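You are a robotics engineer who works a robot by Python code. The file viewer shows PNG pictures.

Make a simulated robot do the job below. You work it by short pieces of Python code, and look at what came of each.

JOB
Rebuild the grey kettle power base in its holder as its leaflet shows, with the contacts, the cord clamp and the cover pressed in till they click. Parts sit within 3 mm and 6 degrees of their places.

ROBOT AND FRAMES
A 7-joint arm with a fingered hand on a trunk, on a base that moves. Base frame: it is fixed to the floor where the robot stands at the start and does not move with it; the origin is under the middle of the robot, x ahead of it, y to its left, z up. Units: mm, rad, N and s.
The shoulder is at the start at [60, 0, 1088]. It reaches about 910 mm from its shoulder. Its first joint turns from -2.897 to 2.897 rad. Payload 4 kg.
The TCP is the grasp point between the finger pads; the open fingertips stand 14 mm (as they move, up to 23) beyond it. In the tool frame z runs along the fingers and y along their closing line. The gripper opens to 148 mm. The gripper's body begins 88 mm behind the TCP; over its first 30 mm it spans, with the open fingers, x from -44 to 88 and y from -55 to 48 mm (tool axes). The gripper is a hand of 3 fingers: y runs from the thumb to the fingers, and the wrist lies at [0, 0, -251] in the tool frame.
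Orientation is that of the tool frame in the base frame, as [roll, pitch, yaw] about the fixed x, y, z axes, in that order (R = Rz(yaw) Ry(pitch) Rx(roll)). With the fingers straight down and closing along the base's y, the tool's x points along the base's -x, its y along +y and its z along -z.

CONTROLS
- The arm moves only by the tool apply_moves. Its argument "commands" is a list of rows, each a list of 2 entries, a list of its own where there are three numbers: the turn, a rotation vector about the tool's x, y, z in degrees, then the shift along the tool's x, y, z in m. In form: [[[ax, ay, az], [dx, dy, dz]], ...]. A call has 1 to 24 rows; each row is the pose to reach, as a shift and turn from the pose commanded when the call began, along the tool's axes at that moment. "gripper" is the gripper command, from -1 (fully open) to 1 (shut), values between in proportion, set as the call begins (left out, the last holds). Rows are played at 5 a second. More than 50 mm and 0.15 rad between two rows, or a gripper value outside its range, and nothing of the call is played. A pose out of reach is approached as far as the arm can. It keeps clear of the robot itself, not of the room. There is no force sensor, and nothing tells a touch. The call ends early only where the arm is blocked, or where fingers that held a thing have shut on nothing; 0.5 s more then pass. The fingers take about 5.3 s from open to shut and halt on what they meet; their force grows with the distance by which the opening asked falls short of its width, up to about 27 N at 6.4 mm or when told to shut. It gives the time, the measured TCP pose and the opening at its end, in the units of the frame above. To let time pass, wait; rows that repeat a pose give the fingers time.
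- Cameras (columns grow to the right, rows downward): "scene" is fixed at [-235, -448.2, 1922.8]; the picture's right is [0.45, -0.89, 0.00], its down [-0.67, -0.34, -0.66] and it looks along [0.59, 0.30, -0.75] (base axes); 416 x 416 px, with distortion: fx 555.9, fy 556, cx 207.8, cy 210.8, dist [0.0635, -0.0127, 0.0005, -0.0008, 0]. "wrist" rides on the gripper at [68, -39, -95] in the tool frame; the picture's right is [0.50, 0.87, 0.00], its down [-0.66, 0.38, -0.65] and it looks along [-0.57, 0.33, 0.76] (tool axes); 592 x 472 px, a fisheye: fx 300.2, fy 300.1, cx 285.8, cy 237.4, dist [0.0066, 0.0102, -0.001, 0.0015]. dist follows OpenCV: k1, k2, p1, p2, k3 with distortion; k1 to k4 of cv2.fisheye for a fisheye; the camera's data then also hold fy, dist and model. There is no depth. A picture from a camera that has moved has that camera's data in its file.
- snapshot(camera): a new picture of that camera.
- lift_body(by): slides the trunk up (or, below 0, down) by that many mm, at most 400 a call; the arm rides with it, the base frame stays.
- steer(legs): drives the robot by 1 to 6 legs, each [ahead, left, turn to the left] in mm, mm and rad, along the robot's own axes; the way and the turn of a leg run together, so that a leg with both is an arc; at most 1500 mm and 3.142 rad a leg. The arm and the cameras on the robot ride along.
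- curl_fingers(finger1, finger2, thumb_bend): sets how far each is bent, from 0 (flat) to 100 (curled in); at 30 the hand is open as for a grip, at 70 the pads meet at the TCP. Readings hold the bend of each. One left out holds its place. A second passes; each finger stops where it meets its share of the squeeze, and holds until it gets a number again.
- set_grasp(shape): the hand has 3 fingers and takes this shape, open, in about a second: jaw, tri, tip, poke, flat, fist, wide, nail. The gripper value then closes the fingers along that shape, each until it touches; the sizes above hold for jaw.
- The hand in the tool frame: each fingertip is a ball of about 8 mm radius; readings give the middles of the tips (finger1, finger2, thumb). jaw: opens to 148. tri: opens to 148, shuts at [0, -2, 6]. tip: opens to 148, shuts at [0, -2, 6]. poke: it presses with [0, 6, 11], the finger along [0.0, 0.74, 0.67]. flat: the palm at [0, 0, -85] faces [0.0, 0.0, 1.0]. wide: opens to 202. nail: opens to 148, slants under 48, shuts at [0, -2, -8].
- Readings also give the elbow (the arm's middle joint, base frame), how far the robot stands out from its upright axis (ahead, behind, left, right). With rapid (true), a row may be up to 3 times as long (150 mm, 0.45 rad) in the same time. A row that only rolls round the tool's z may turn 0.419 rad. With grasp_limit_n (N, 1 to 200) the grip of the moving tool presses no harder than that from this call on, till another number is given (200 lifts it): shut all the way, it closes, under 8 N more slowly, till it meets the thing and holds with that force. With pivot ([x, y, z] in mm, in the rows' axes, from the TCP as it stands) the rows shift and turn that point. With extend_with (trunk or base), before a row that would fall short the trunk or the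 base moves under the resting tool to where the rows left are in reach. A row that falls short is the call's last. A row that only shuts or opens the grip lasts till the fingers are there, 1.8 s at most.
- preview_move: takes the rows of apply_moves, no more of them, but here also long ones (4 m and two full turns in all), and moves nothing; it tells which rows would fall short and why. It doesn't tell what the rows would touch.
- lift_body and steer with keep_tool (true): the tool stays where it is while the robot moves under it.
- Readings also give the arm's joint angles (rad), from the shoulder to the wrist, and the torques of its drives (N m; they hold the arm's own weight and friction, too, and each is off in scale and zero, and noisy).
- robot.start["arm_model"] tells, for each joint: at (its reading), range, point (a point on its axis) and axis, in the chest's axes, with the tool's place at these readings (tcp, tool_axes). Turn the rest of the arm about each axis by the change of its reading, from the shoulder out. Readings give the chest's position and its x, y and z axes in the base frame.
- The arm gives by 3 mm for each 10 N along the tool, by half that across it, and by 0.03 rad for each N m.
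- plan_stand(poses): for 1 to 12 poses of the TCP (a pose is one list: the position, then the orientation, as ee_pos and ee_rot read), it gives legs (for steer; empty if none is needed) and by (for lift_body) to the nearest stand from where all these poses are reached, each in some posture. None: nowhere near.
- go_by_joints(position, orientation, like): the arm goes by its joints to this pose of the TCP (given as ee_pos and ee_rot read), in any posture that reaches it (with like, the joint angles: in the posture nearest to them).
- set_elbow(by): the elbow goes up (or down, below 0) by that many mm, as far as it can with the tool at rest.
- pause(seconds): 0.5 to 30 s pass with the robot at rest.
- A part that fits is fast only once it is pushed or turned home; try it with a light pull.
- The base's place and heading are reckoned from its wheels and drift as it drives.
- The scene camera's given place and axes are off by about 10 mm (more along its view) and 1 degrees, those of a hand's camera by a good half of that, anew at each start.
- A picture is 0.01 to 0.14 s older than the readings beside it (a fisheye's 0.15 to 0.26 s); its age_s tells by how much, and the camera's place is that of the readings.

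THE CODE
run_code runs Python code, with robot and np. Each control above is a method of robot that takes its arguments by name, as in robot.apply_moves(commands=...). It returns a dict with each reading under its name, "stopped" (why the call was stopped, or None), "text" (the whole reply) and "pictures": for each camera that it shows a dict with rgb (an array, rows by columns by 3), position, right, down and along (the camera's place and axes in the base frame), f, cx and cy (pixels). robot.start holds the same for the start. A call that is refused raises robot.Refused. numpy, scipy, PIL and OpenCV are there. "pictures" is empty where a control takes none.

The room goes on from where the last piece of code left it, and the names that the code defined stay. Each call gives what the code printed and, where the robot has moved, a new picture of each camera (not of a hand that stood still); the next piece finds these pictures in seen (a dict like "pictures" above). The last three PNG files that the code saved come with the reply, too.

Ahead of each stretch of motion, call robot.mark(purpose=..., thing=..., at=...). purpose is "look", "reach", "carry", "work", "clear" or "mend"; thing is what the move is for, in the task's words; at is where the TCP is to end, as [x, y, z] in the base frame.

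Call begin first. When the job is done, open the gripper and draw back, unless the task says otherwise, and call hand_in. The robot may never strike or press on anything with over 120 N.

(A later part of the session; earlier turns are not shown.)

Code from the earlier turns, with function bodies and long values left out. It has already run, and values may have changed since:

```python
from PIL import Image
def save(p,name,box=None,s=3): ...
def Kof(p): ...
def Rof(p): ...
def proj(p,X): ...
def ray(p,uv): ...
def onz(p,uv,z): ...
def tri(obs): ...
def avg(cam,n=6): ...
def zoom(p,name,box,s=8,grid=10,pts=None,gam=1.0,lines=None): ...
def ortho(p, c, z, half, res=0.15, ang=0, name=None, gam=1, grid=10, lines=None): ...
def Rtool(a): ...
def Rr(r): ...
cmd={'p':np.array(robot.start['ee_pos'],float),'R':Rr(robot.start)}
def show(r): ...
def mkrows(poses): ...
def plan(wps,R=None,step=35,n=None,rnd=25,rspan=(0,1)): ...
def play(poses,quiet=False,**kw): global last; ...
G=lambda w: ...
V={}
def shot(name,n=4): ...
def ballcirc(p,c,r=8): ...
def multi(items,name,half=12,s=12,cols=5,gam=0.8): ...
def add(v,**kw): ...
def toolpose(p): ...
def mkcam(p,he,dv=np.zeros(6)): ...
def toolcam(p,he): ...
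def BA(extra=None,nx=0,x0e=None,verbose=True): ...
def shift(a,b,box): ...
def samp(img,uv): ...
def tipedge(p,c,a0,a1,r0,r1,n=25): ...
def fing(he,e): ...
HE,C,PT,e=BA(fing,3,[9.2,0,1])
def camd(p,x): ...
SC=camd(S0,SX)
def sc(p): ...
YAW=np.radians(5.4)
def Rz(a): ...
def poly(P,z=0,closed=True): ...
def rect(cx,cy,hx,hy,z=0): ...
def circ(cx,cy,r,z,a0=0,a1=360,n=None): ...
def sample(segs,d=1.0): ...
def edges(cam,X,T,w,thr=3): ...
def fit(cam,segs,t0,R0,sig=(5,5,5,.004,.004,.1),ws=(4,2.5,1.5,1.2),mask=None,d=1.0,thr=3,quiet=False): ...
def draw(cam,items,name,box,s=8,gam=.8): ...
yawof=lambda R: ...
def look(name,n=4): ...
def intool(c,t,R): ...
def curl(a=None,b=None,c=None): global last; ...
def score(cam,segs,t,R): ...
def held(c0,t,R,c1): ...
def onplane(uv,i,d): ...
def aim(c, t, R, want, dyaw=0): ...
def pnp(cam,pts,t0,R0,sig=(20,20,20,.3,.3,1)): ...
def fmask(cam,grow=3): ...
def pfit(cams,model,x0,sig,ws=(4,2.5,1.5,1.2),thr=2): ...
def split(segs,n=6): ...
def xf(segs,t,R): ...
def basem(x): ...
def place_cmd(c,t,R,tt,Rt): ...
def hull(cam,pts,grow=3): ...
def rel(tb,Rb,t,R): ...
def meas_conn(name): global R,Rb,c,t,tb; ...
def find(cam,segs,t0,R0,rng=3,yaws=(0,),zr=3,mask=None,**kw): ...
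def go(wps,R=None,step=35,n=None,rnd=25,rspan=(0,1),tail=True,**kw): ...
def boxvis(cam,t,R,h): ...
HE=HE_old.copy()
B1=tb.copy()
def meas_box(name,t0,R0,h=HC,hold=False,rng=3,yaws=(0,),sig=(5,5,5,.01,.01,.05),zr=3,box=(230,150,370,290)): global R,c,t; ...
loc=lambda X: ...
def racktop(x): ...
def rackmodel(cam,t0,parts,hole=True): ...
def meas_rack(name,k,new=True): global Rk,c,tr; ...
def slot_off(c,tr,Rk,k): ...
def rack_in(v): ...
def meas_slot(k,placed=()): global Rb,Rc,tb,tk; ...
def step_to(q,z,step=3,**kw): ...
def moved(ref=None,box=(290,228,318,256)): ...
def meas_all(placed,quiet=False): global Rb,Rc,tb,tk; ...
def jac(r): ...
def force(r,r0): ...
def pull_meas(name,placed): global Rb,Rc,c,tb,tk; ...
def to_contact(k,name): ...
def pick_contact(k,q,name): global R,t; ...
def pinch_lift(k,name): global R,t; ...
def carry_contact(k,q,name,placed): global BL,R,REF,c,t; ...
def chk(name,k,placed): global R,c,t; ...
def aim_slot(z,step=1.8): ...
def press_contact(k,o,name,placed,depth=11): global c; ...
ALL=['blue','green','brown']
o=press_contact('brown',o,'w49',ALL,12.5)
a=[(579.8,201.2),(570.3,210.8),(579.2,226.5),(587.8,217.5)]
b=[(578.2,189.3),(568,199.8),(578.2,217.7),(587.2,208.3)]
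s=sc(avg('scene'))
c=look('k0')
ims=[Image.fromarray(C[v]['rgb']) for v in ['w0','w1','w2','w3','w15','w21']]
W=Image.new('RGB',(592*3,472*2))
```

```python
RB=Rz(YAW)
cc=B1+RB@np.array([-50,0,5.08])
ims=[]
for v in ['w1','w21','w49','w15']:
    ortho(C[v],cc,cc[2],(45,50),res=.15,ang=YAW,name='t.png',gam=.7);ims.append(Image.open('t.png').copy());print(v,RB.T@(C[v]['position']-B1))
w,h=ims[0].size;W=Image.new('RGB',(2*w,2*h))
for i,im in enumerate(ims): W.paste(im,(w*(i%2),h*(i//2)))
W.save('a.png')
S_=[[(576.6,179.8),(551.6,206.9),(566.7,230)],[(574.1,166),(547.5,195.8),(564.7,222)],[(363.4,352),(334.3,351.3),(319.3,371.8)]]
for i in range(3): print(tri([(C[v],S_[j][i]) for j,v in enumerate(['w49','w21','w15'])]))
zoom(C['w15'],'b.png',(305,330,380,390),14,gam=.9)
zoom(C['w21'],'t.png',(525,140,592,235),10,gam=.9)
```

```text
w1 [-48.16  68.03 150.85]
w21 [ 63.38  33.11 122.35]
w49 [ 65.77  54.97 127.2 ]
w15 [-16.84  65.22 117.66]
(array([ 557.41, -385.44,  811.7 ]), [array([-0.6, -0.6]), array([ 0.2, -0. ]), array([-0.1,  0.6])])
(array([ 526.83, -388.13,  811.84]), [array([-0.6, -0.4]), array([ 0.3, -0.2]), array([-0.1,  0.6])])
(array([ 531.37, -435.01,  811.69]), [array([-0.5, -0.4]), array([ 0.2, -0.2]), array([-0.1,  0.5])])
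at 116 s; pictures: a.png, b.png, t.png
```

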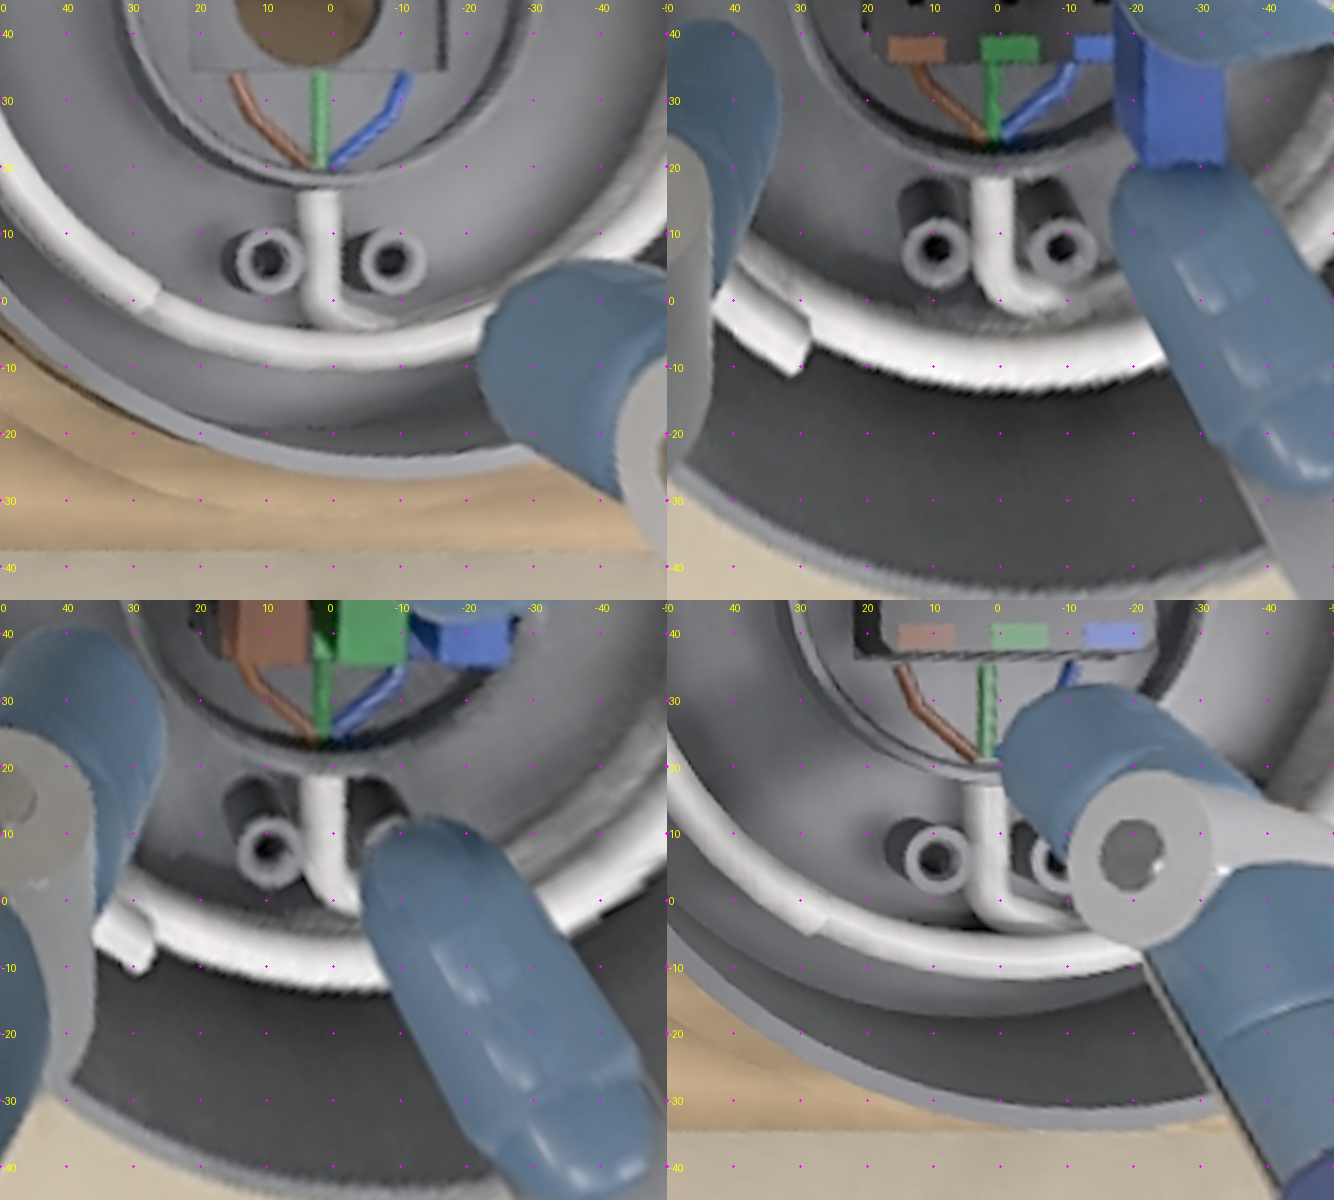

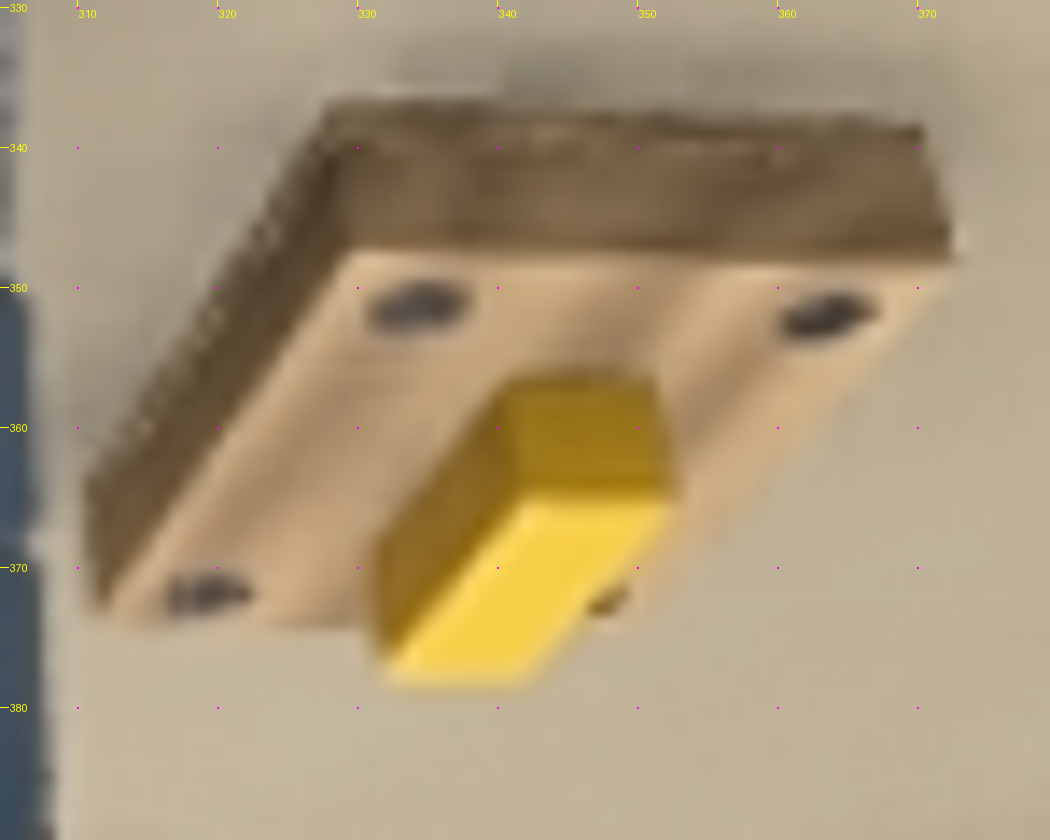

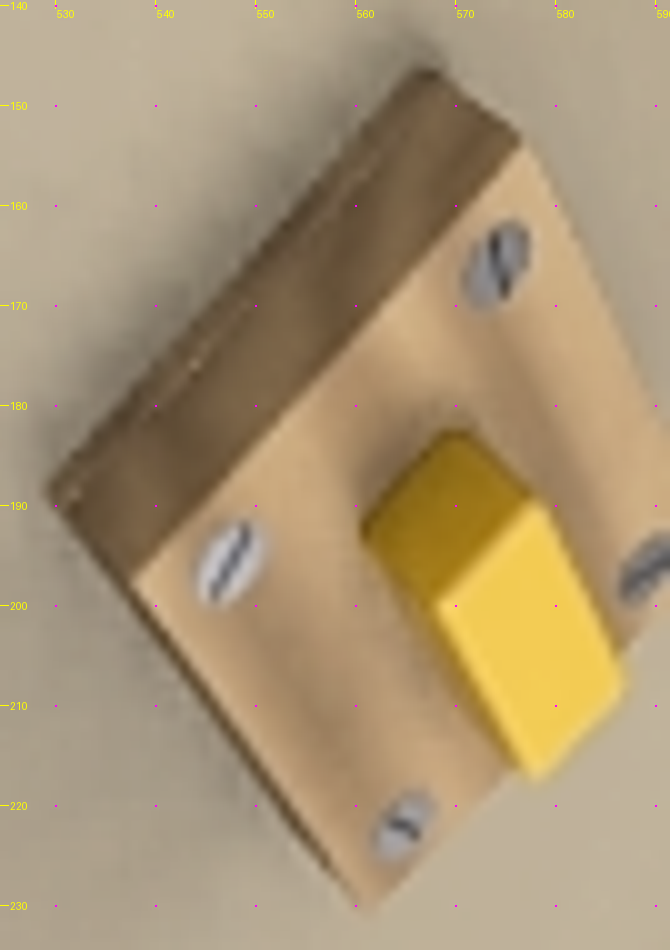

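```python
RK=Rtool(YAW-np.radians(120))
ex=RB[:,0];ey=RB[:,1];ez=np.array([0,0,1.])
K0=np.array([544.0,-409.5,822.3])
p=K0-ex*10.8;p[2]=845
robot.mark(purpose='reach',thing='cord clamp',at=[float(p[0]),float(p[1]),827.])
r=go([[450,-262,888],[p[0]-8,p[1]+15,878],p],RK,rnd=40,gripper=G(50))
c=look('k1');zoom(c,'w.png',(0,0,592,472),2,grid=50,gam=.8)
```

```text
t 118.5 stopped None pos [533.7, -410.3, 843.9] cmd [ 533.25 -410.52  845.  ] yaw -114.64 z [    4.     2. -1000.] grip 50.1 bend [56.0, 56.0, 56.0] 
 tips [[29.1, 16.2, 5.6], [-28.0, 17.3, 6.3], [-0.7, -32.4, 5.9]] tq [-0.64, -21.74, -4.56, -3.89, 0.07, -0.13, 0.02] q [0.37, 1.279, -0.916, 0.899, 0.916, 1.288, 0.927]
at 119 s; pictures: scene, wrist, w.png
```

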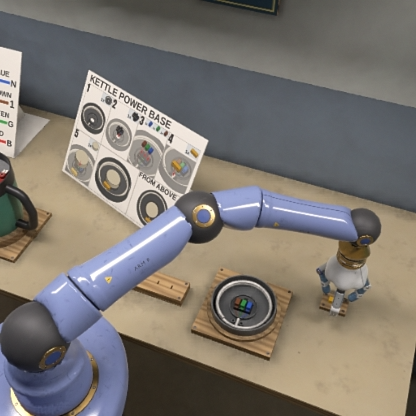

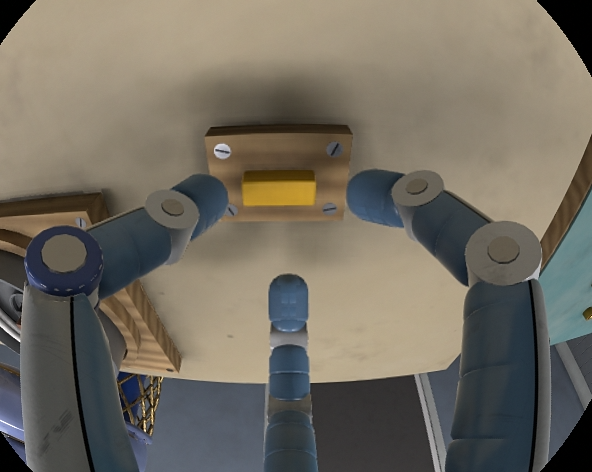

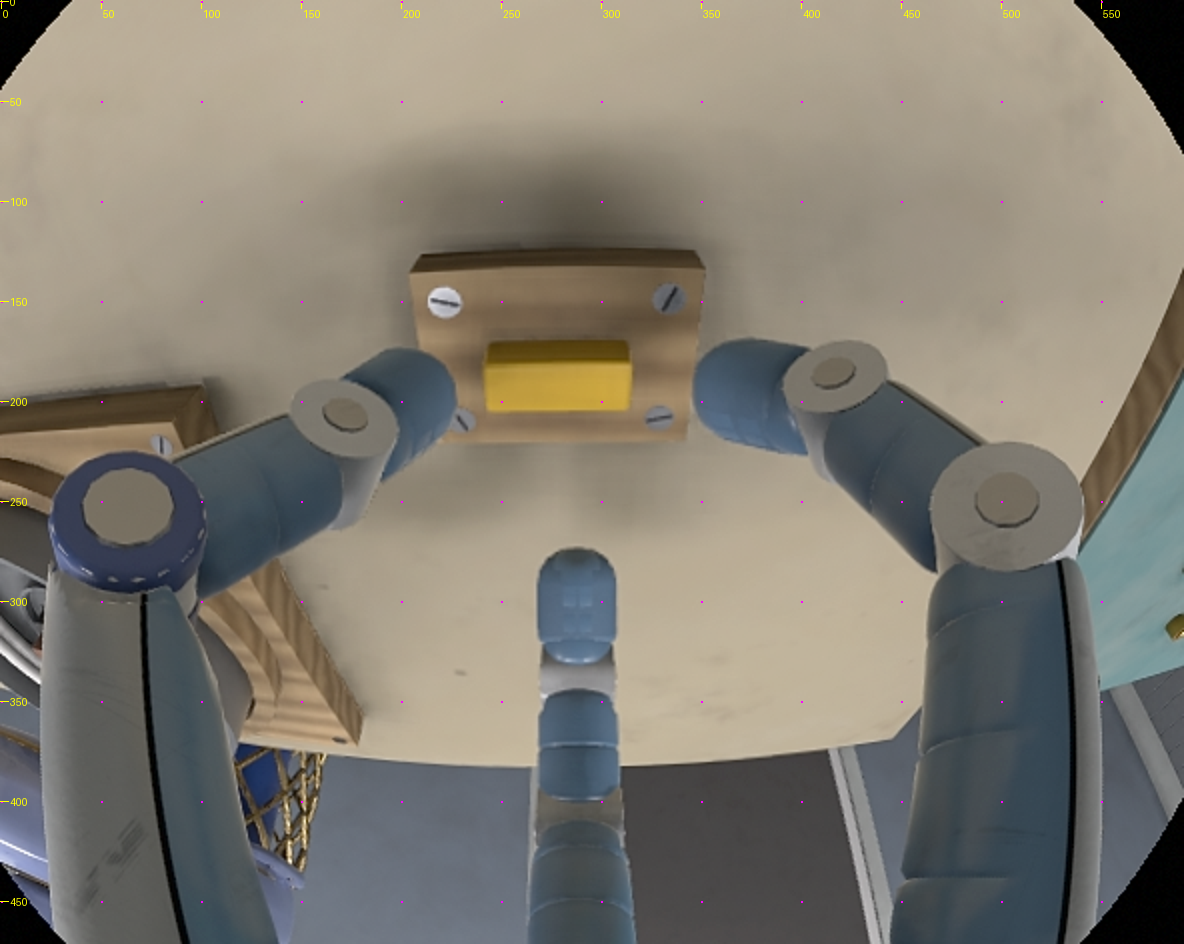

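```python
zoom(c,'w.png',(195,110,365,230),7,gam=.9)
s=sc(avg('scene'));zoom(s,'s.png',(55,60,225,235),7,grid=0)
zoom(s,'b.png',(190,265,300,365),10,grid=10)
```

```text
at 119 s; pictures: w.png, s.png, b.png
```

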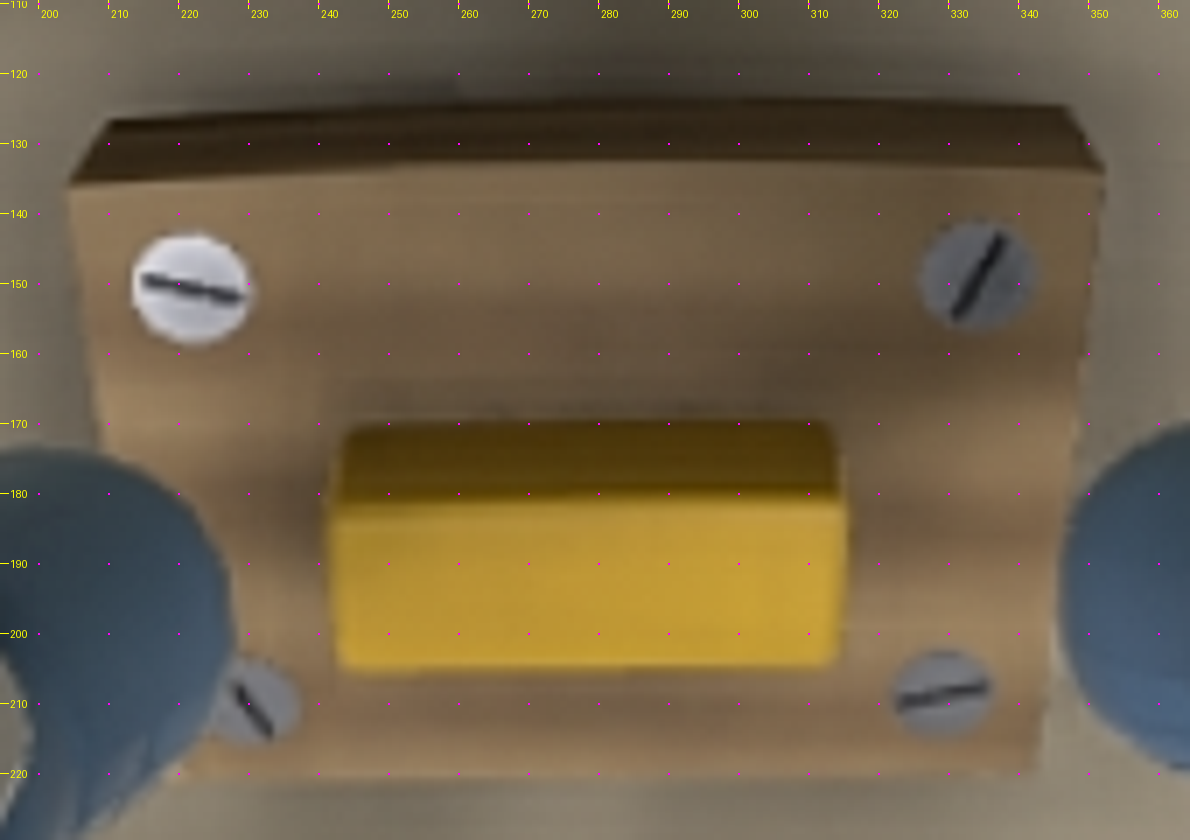

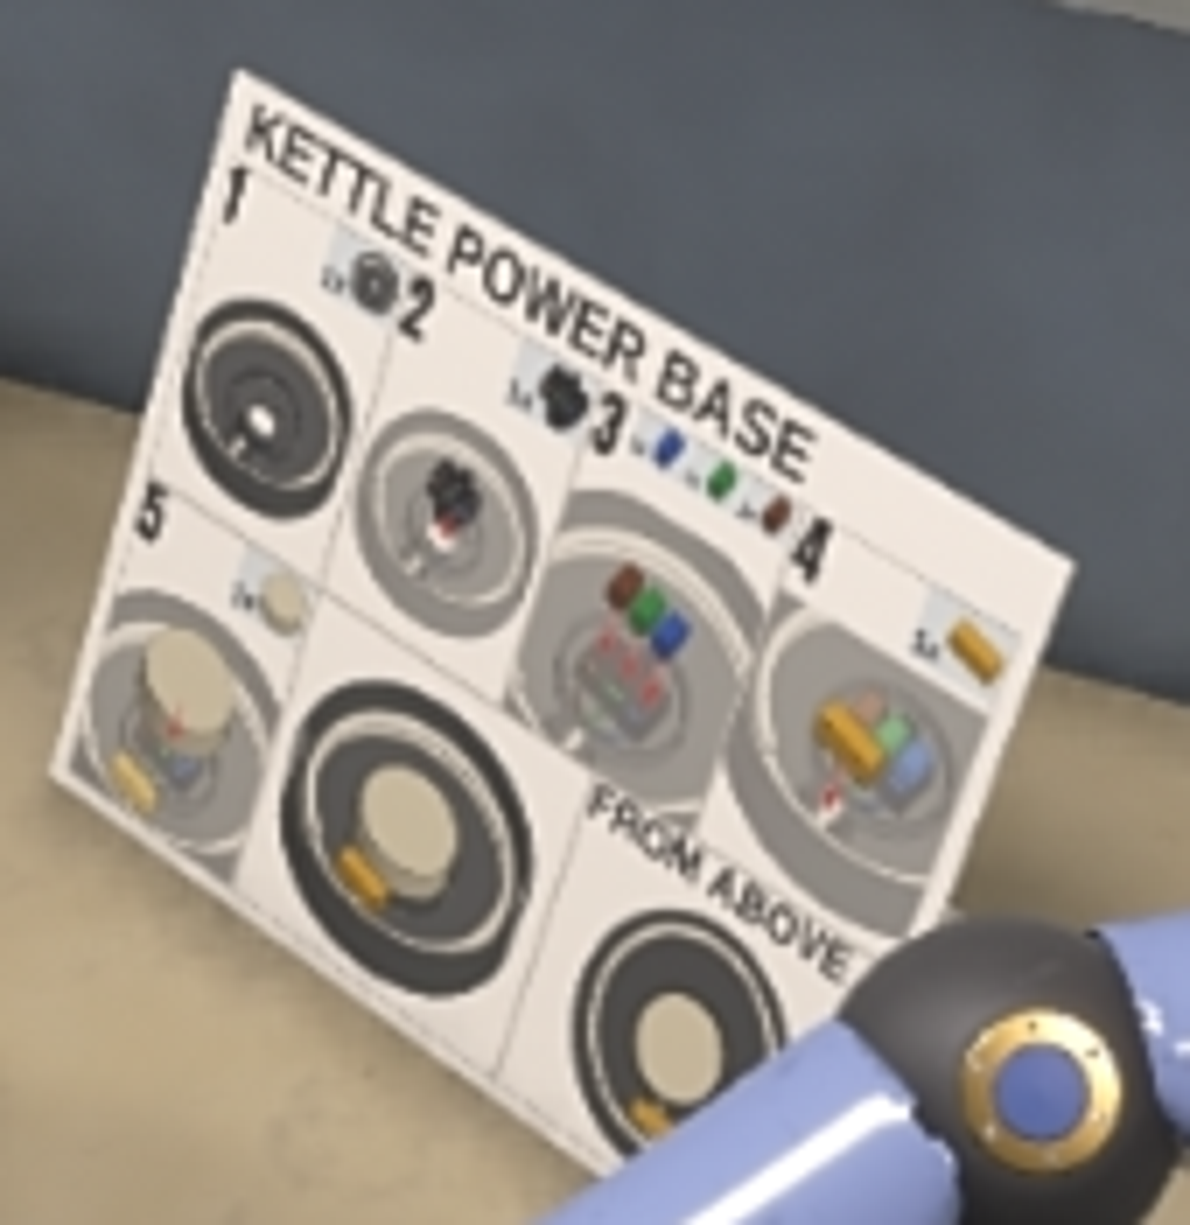

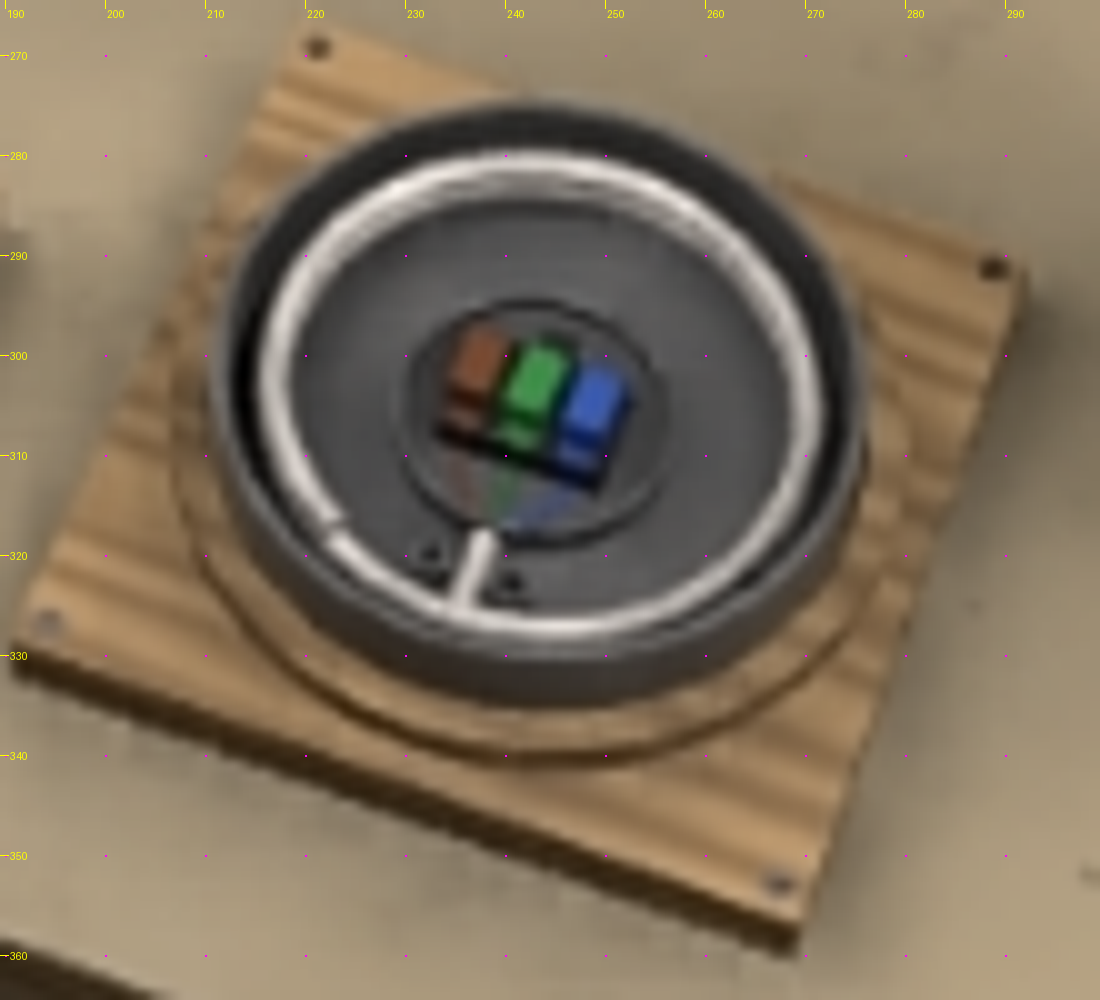

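```python
Sk=[(222,150.8),(230.7,210.6),(329.2,208.9),(334.3,149)]
Ss=[(325.7,293.8),(322.8,304),(342.6,310.4),(345.2,300.1)]
for i in range(3):
    print(tri([(C[v],S_[j][i]) for j,v in enumerate(['w49','w21','w15'])]+[(c,Sk[i])]*5)[0], tri([(c,Sk[i])]*5+[(SC,Ss[i])])[0])
for z in (811,812,813,814):
    P=np.array([onz(c,u,z) for u in Sk]);print(z,P.mean(0),np.linalg.norm(P[0]-P[3]),np.linalg.norm(P[1]-P[2]),np.linalg.norm(P[0]-P[1]),np.linalg.norm(P[2]-P[3]),np.degrees(np.arctan2(*(P[0]+P[1]-P[2]-P[3])[[1,0]]))-90)
    # block bottom
    top=onz(c,(278,132.3),z);d=ray(c,(278,123.6));o=c['position'];k=((top-o)@ex)/(d@ex);print('   table',(o+k*d)[2],'block half',(top-P.mean(0))@ex, 'len',np.linalg.norm(onz(c,(204,136),z)-onz(c,(352.5,134.5),z)))
    fb=onz(c,(278,169.7),z);d=ray(c,(278,180.9));k=((fb-o)@ex)/(d@ex);zt=(o+k*d)[2];bk=onz(c,(278,205.1),zt)
    print('   clamp front',(fb-P.mean(0))@ex,'h',zt-z,'back',(bk-P.mean(0))@ex,'ends',(onz(c,(241.8,190),zt)-P.mean(0))@ey,(onz(c,(315.3,190),zt)-P.mean(0))@ey)
print(c['T'],c['cp'],c['R'])
```

```text
[ 555.63 -381.75  814.13] [ 554.36 -381.41  811.52]
[ 525.56 -384.89  814.11] [ 523.94 -384.74  812.15]
[ 530.03 -430.44  814.12] [ 528.54 -430.98  812.04]
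811 [ 540.93 -406.25  811.  ] 47.27709162231832 46.99668802971534 31.1972531003828 30.960543120606044 5.617759797445004
   table 799.8512259024192 block half 23.004538297349065 len 61.35007571470485
   clamp front 5.656645862694927 h 9.874442967674554 back -6.270806758432518 ends 15.287582517287767 -15.227992841080347
812 [ 541.5  -406.22  812.  ] 46.87037416464171 46.592382840484035 30.928867989707054 30.69419438902808 5.617759797444876
   table 800.9471370699968 block half 22.806633836430077 len 60.82229056619597
   clamp front 5.607982619138513 h 9.789494672380442 back -6.216859984321688 ends 15.156065825332059 -15.096988789830295
813 [ 542.07 -406.19  813.  ] 46.46365670696505 46.188077651252755 30.660482879031413 30.427845657450117 5.617759797444904
   table 802.0430482375747 block half 22.60872937551144 len 60.294505417687134
   clamp front 5.559319375582211 h 9.704546377086103 back -6.162913210210738 ends 15.024549133376395 -14.96598473858031
814 [ 542.64 -406.16  814.  ] 46.05693924928844 45.78377246202145 30.39209776835567 30.16149692587215 5.6177597974449185
   table 803.1389594051525 block half 22.410824914592684 len 59.7667202691782
   clamp front 5.51065613202591 h 9.619598081791878 back -6.108966436099795 ends 14.893032441420676 -14.834980687330269
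[ 533.39 -409.86  844.42] [ 533.25 -410.52  845.  ] [[ 0.91 -0.42  0.  ]
 [-0.42 -0.91  0.  ]
 [ 0.   -0.   -1.  ]]
at 119 s; pictures: none, as the robot has not moved
```

```python
K0=np.array([542.3,-406.2,823.4])
p=K0-ex*11.2+(c['cp']-c['T']);p[2]=828.3
r=go([[p[0],p[1],837],p],RK,step=8,rnd=5)
c=look('k2');zoom(c,'w.png',(170,110,400,260),5,gam=.9)
```

```text
t 119.6 stopped None pos [533.6, -408.7, 827.0] cmd [ 531.01 -407.92  828.3 ] yaw -114.64 z [    5.     2. -1000.] grip 50.2 bend [56.0, 56.0, 56.0] 
 tips [[29.1, 16.2, 5.6], [-28.0, 17.3, 6.3], [-0.7, -32.4, 5.9]] tq [-0.55, -21.5, -4.34, -3.79, 0.06, -0.08, 0.01] q [0.361, 1.292, -0.902, 0.929, 0.923, 1.251, 0.913]
at 120 s; pictures: scene, wrist, w.png
```

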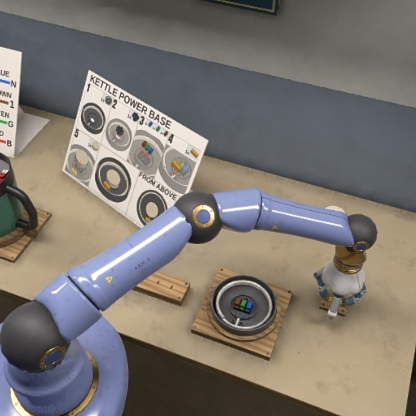

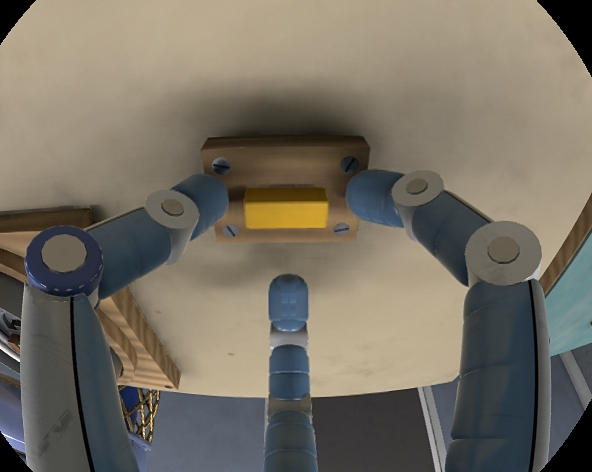

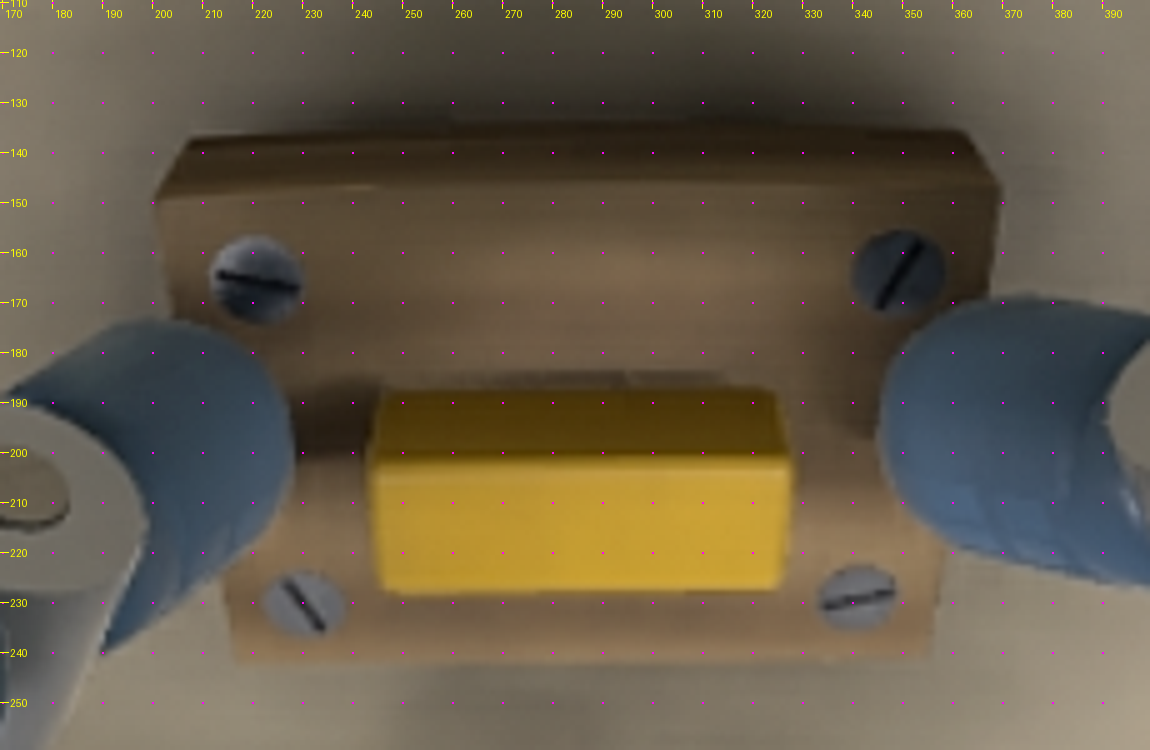

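```python
Sk2=[(221,165.5),(230.2,230.2),(341.2,229),(349.3,163.7)]
for z in (813,813.5,814):
    P=np.array([onz(c,u,z) for u in Sk2]);print(z,P.mean(0),np.linalg.norm(P[0]-P[3]),np.linalg.norm(P[1]-P[2]),np.linalg.norm(P[0]-P[1]),np.linalg.norm(P[2]-P[3]),np.degrees(np.arctan2(*(P[0]+P[1]-P[2]-P[3])[[1,0]]))-90, RB.T@(P.mean(0)-c['T']))
print(c['T'],c['tp'])
print([RB.T@c['R']@t for t in c['tips']])
```

```text
813 [ 543.01 -405.93  813.  ] 46.57164231724666 46.726161899386874 30.2971770855966 30.491413123455118 5.4159964043803654 [ 10.72   0.07 -14.36]
813.5 [ 543.33 -405.89  813.5 ] 46.33224807814006 46.48597337654981 30.141439188142204 30.334676786045183 5.415996404380323 [ 11.05   0.08 -13.86]
814 [ 543.66 -405.86  814.  ] 46.092853839033396 46.24578485371263 29.985701290687928 30.17794044863513 5.4159964043803654 [ 11.37   0.08 -13.36]
[ 532.34 -407.01  827.36] [ 533.6 -408.7  827. ]
[array([ 17.1 , -28.59,  -5.53]), array([-32.86,  -0.94,  -6.49]), array([15.66, 28.4 , -5.78])]
at 120 s; pictures: none, as the robot has not moved
```

```python
r=play([(cmd['p']+[0,0,.6],cmd['R'])],grasp_limit_n=6)
r=curl(62.5,None,60.8)
c=look('k3');zoom(c,'w.png',(170,110,400,260),5,gam=.9)
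print([RB.T@c['R']@t for t in c['tips']])
```

```text
t 120.1 stopped None pos [532.4, -406.6, 827.4] cmd [ 531.01 -407.92  828.9 ] yaw -114.64 z [    5.     2. -1000.] grip 50.5 bend [56.0, 56.0, 56.0] 
 tips [[28.4, 16.4, 6.2], [-28.0, 17.3, 6.3], [-0.7, -32.4, 5.9]] tq [-0.08, -21.28, -4.57, -4.47, 0.01, -0.02, 0.06] q [0.361, 1.292, -0.902, 0.929, 0.923, 1.251, 0.913]
t 121.4 stopped None pos [532.5, -406.8, 827.5] cmd [ 531.01 -407.92  828.9 ] yaw -114.64 z [    5.     2. -1000.] grip 28.8 bend [61.0, 56.0, 60.0] 
 tips [[20.7, 12.8, 6.2], [-28.0, 17.3, 6.3], [0.4, -27.3, 5.6]] tq [0.02, -20.49, -4.44, -4.13, -0.04, 0.2, 0.08] q [0.361, 1.292, -0.902, 0.927, 0.923, 1.253, 0.915]
[array([ 11.57, -21.43,  -6.15]), array([-32.86,  -0.99,  -6.47]), array([14.02, 23.45, -5.52])]
at 121 s; pictures: scene, wrist, w.png
```

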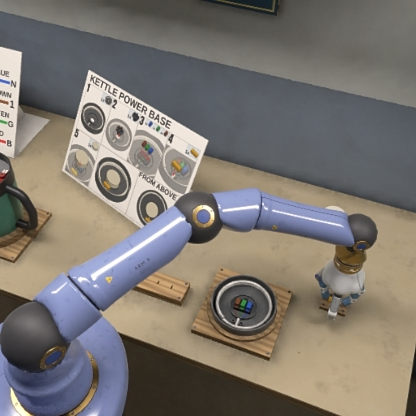

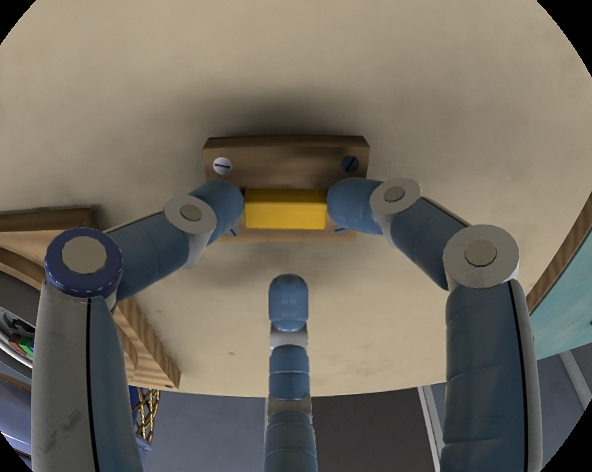

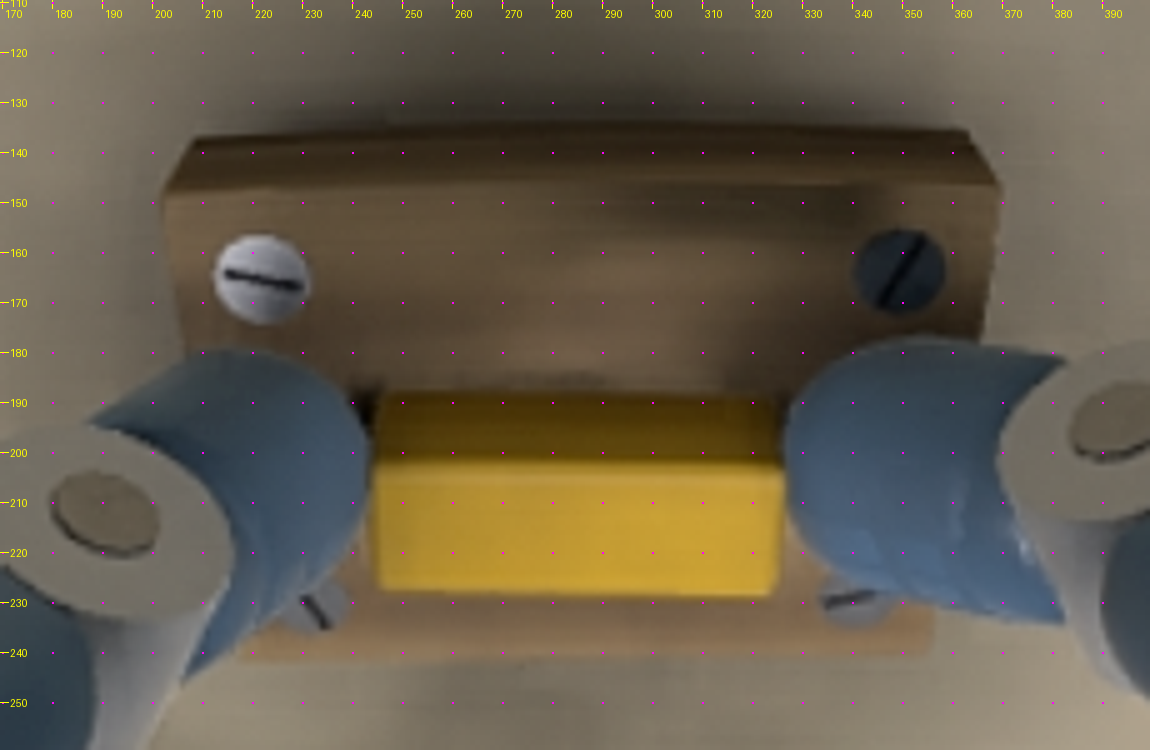

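```python
print(r['text'])
r=curl(None,None,62.5)
c=look('k4');zoom(c,'w.png',(170,110,400,260),5,gam=.9)
print([RB.T@c['R']@t for t in c['tips']]);print(r['text'])
```

```text
time_s: 121.4
ee_pos: [532.5, -406.8, 827.5]
ee_rot: [-3.138, -0.004, -0.43]
grip_width: 28.8
shape: fingers
bend: [61.0, 56.0, 60.0]
fingertips: [[20.7, 12.8, 6.2], [-28.0, 17.3, 6.3], [0.4, -27.3, 5.6]]
joint angles: [0.361, 1.292, -0.902, 0.927, 0.923, 1.253, 0.915]
joint torques: [0.02, -20.49, -4.44, -4.13, -0.04, 0.2, 0.08]
elbow: [359.1, -145.0, 1158.9]
trunk travel left (down, up): [-523.0, 67.0]
robot x, y, heading: [1.5, -1.0, 0.0]
stands out: [640.0, 285.0, 308.0, 466.0]
chest position: [-1.1, 0.7, 1087.1]
chest axes: [[1.0, 0.0, -0.0001], [0.0, 1.0, 0.0001], [0.0001, -0.0001, 1.0]]
t 122.3 stopped None pos [532.3, -406.5, 827.6] cmd [ 531.01 -407.92  828.9 ] yaw -114.64 z [    4.     2. -1000.] grip 26.9 bend [61.0, 56.0, 62.0] 
 tips [[21.6, 11.6, 6.0], [-28.0, 17.3, 6.3], [0.0, -24.1, 7.2]] tq [-0.1, -20.55, -4.78, -3.7, -0.12, -0.19, 0.04] q [0.363, 1.292, -0.902, 0.929, 0.923, 1.253, 0.913]
[array([ 12.94, -20.83,  -5.96]), array([-32.87,  -0.99,  -6.46]), array([12.08, 20.88, -7.12])]
time_s: 122.3
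ee_pos: [532.3, -406.5, 827.6]
ee_rot: [-3.138, -0.003, -0.43]
grip_width: 26.9
shape: fingers
bend: [61.0, 56.0, 62.0]
fingertips: [[21.6, 11.6, 6.0], [-28.0, 17.3, 6.3], [0.0, -24.1, 7.2]]
joint angles: [0.363, 1.292, -0.902, 0.929, 0.923, 1.253, 0.913]
joint torques: [-0.1, -20.55, -4.78, -3.7, -0.12, -0.19, 0.04]
elbow: [359.1, -145.0, 1158.9]
trunk travel left (down, up): [-523.0, 67.0]
robot x, y, heading: [1.5, -1.0, 0.0]
stands out: [640.0, 285.0, 308.0, 466.0]
chest position: [-1.1, 0.8, 1087.1]
chest axes: [[1.0, 0.0, -0.0001], [0.0, 1.0, 0.0], [0.0001, 0.0, 1.0]]
at 122 s; pictures: scene, wrist, w.png
```

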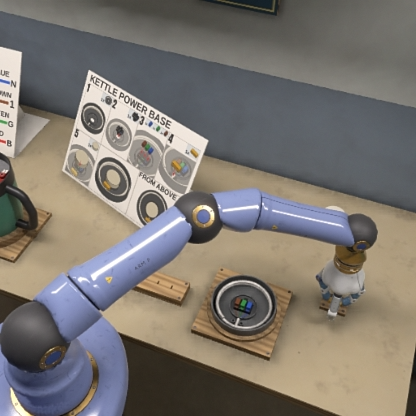

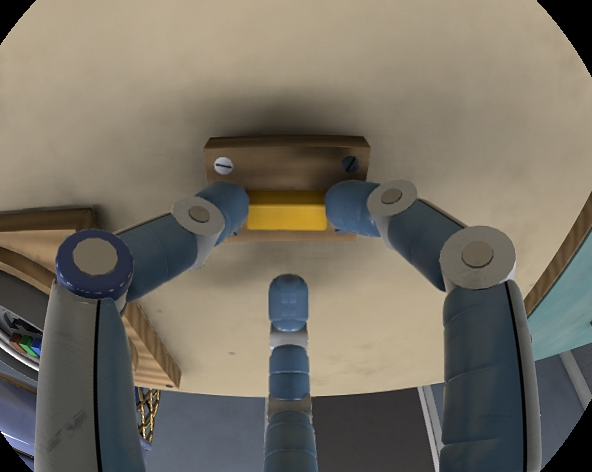

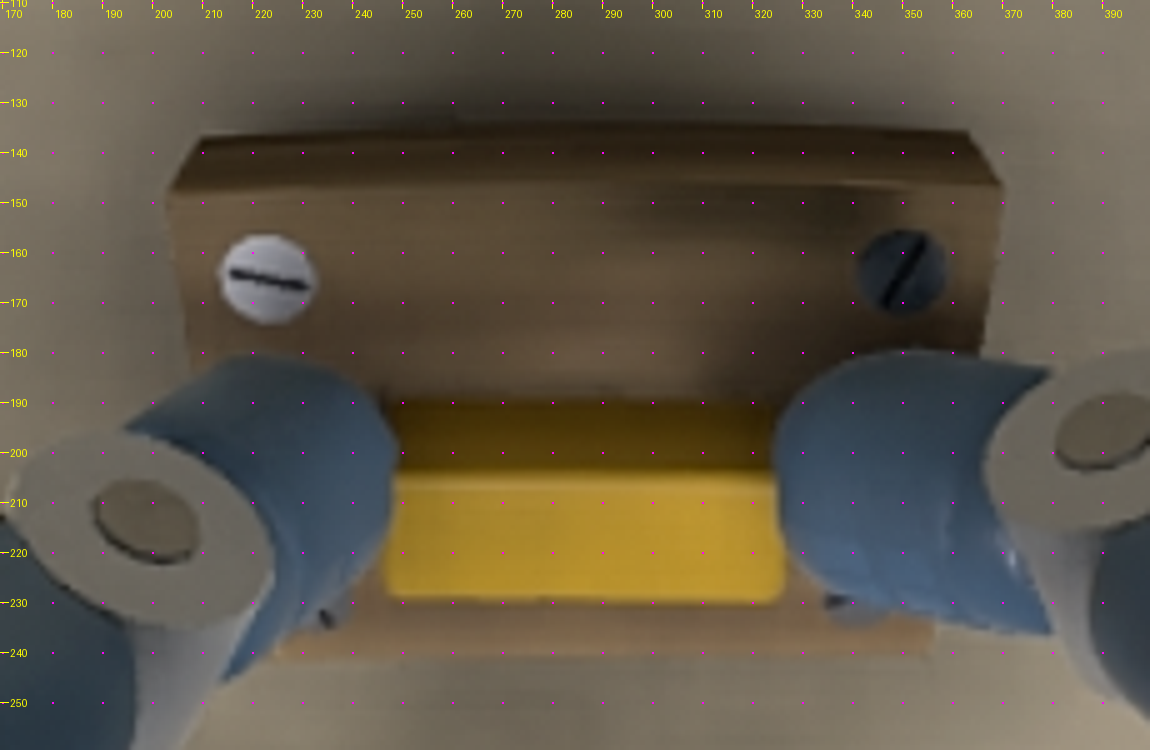

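```python
robot.mark(purpose='carry',thing='cord clamp',at=[370.5,-231.,850.])
r=go([cmd['p']+[0.6,0.2,16]],step=6)
c=look('k5');zoom(c,'w.png',(190,110,380,250),6,gam=.8)
```

```text
t 123.6 stopped None pos [532.6, -407.8, 843.8] cmd [ 531.61 -407.72  844.9 ] yaw -114.64 z [    5.     2. -1000.] grip 26.9 bend [61.0, 56.0, 62.0] 
 tips [[21.6, 11.6, 6.0], [-28.0, 17.3, 6.3], [0.0, -24.1, 7.2]] tq [-0.15, -20.72, -4.56, -4.44, 0.06, -0.04, 0.05] q [0.36, 1.267, -0.908, 0.927, 0.909, 1.276, 0.92]
at 124 s; pictures: scene, wrist, w.png
```

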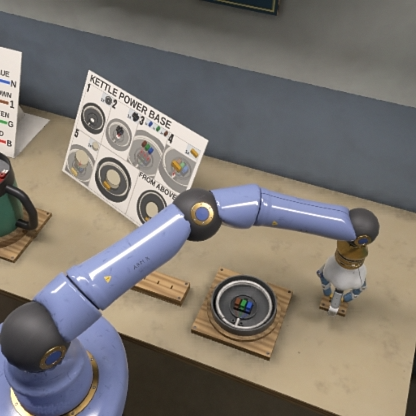

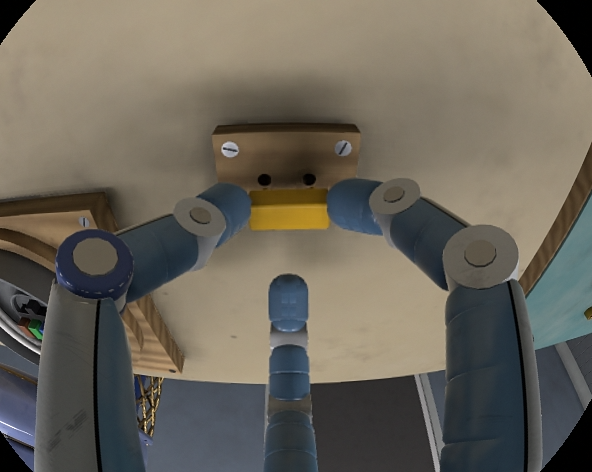

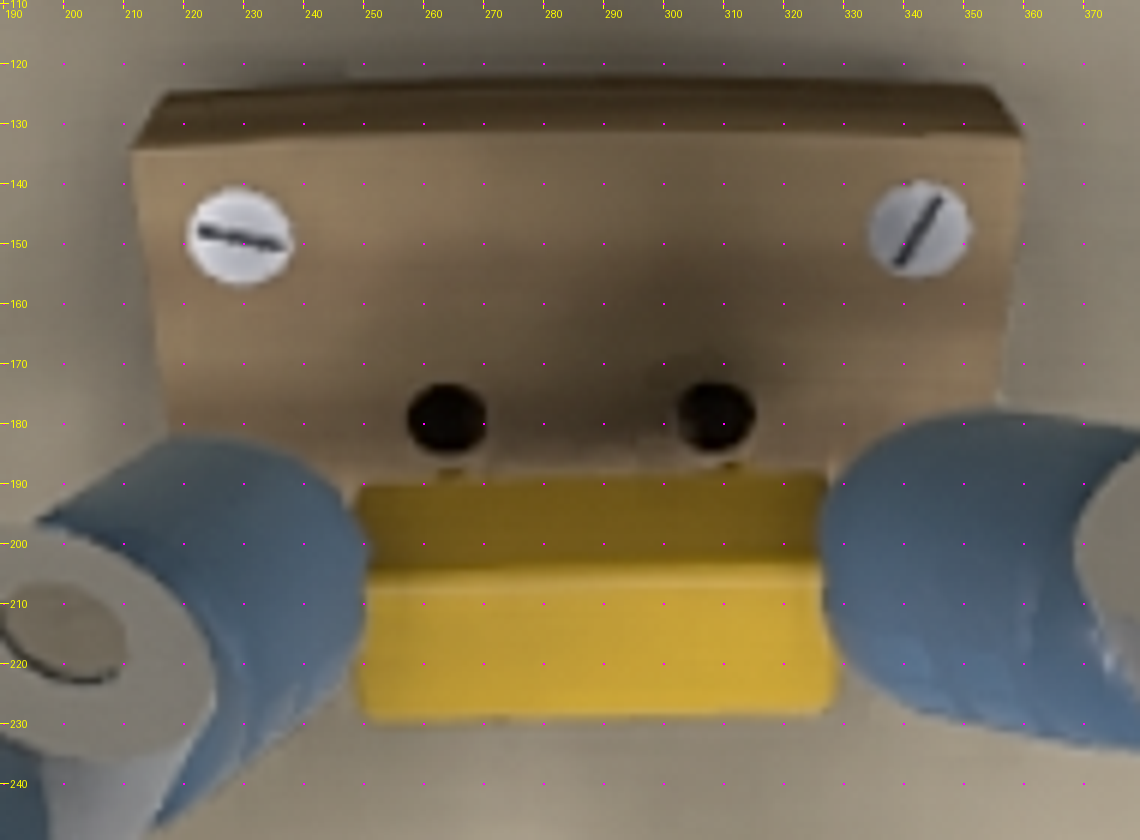

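```python
def seg(a,b): return (np.array(a,float),np.array(b,float))
def kmodel(f=6,b=6,h=10,e=15,ft=6,ends=True):
    S=[seg((f,-12,0),(f,12,0)),seg((ft,-12,h),(ft,12,h)),seg((-b,-13,h),(-b,13,h))]
    S=split(S,20)
    S+=split([seg((-5,e,h),(-2.5,e,h)),seg((-5,-e,h),(-2.5,-e,h))],6)
    return S
# apparent shape from k1,k2 (at rest, upright)
for v,Su in (('k1',Sk),('k2',Sk2)):
    cc=C[v]
    t,R=pnp(cc,list(zip([(15.1,23,0),(-15.1,23,0),(-15.1,-23,0),(15.1,-23,0)],Su)),[542.5,-406,814],RB,sig=(20,20,20,.003,.003,1))
    t=t-[0,0,.3]
    mod=lambda x:[(t+R@(Rz(x[5])@a+[0,x[4],0]),t+R@(Rz(x[5])@b+[0,x[4],0])) for a,b in kmodel(x[0],x[1],x[2],x[3],x[0])]
    x=pfit([cc],mod,[6,6,10,15,0,0],[1,1,1,1,1,.05]);print(v,t,x)
MK=kmodel(5.75,5.75,9.65,14.9,5.75)
for v in ('k2','k4','k5'):
    cc=C[v];t0=cc['T']+RB@[11,0,-13.7]
    t,R=fit(cc,MK,t0,RB,sig=(3,3,.3,.02,.2,.1),mask=fmask(cc,2),d=.4,ws=(3,2,1.5,1.2))
    print(v,rel(cc['T'],RB,t,R))
KT,KR=t,R
draw(c,[(MK+circ(0,9.5,2.4,-8)+circ(0,-9.5,2.4,-8),t,R)],'w.png',(235,165,345,240),10)
H=[onz(c,u,813.7) for u in [(263.8,179),(308.7,178.6)]];print([RB.T@(h-c['T']) for h in H], np.linalg.norm(onz(c,(257,179),813.7)-onz(c,(270.6,179),813.7)))
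print([RB.T@(onz(c,u,c['T'][2]-21.7)-c['T']) for u in [(264.6,187.4),(311.5,186.2)]])
```

```text
pnp res [ 0.2  0.2 -0.3 -0.1  0.1 -0.  -0.  -0.1]
  pfit med 0.08673656553395911 [72]
k1 [ 542.62 -406.15  813.66] [ 5.45  5.88  9.98 14.79  0.2  -0.01]
  pnp res [-0.1 -0.3  0.3  0.2 -0.1  0.1 -0.1 -0. ]
  pfit med 0.2078876960255463 [72]
k2 [ 543.75 -405.86  813.87] [ 6.58  4.79 11.9  14.28  0.02  0.01]
  fit n 72 / 72 med px 0.29 d [-0.7   0.15 -0.22] [-0.12  0.67  0.53]
k2 (array([ 10.3 ,   0.15, -13.92]), array([-0.12,  0.67,  0.53]))
  fit n 72 / 72 med px 0.29 d [-1.28 -0.35 -0.28] [-0.73 -2.33 -0.93]
k4 (array([  9.72,  -0.35, -13.98]), array([-0.73, -2.33, -0.93]))
  fit n 69 / 72 med px 0.15 d [-1.32 -0.99 -0.5 ] [-0.66 -2.59  1.57]
k5 (array([  9.68,  -0.99, -14.2 ]), array([-0.66, -2.59,  1.57]))
[array([ 10.66,   9.27, -30.41]), array([ 10.62, -10.05, -30.41])] 5.864256810867724
[array([ 11.62,   8.44, -21.7 ]), array([ 11.97, -10.51, -21.7 ])]
at 124 s; pictures: w.png
```

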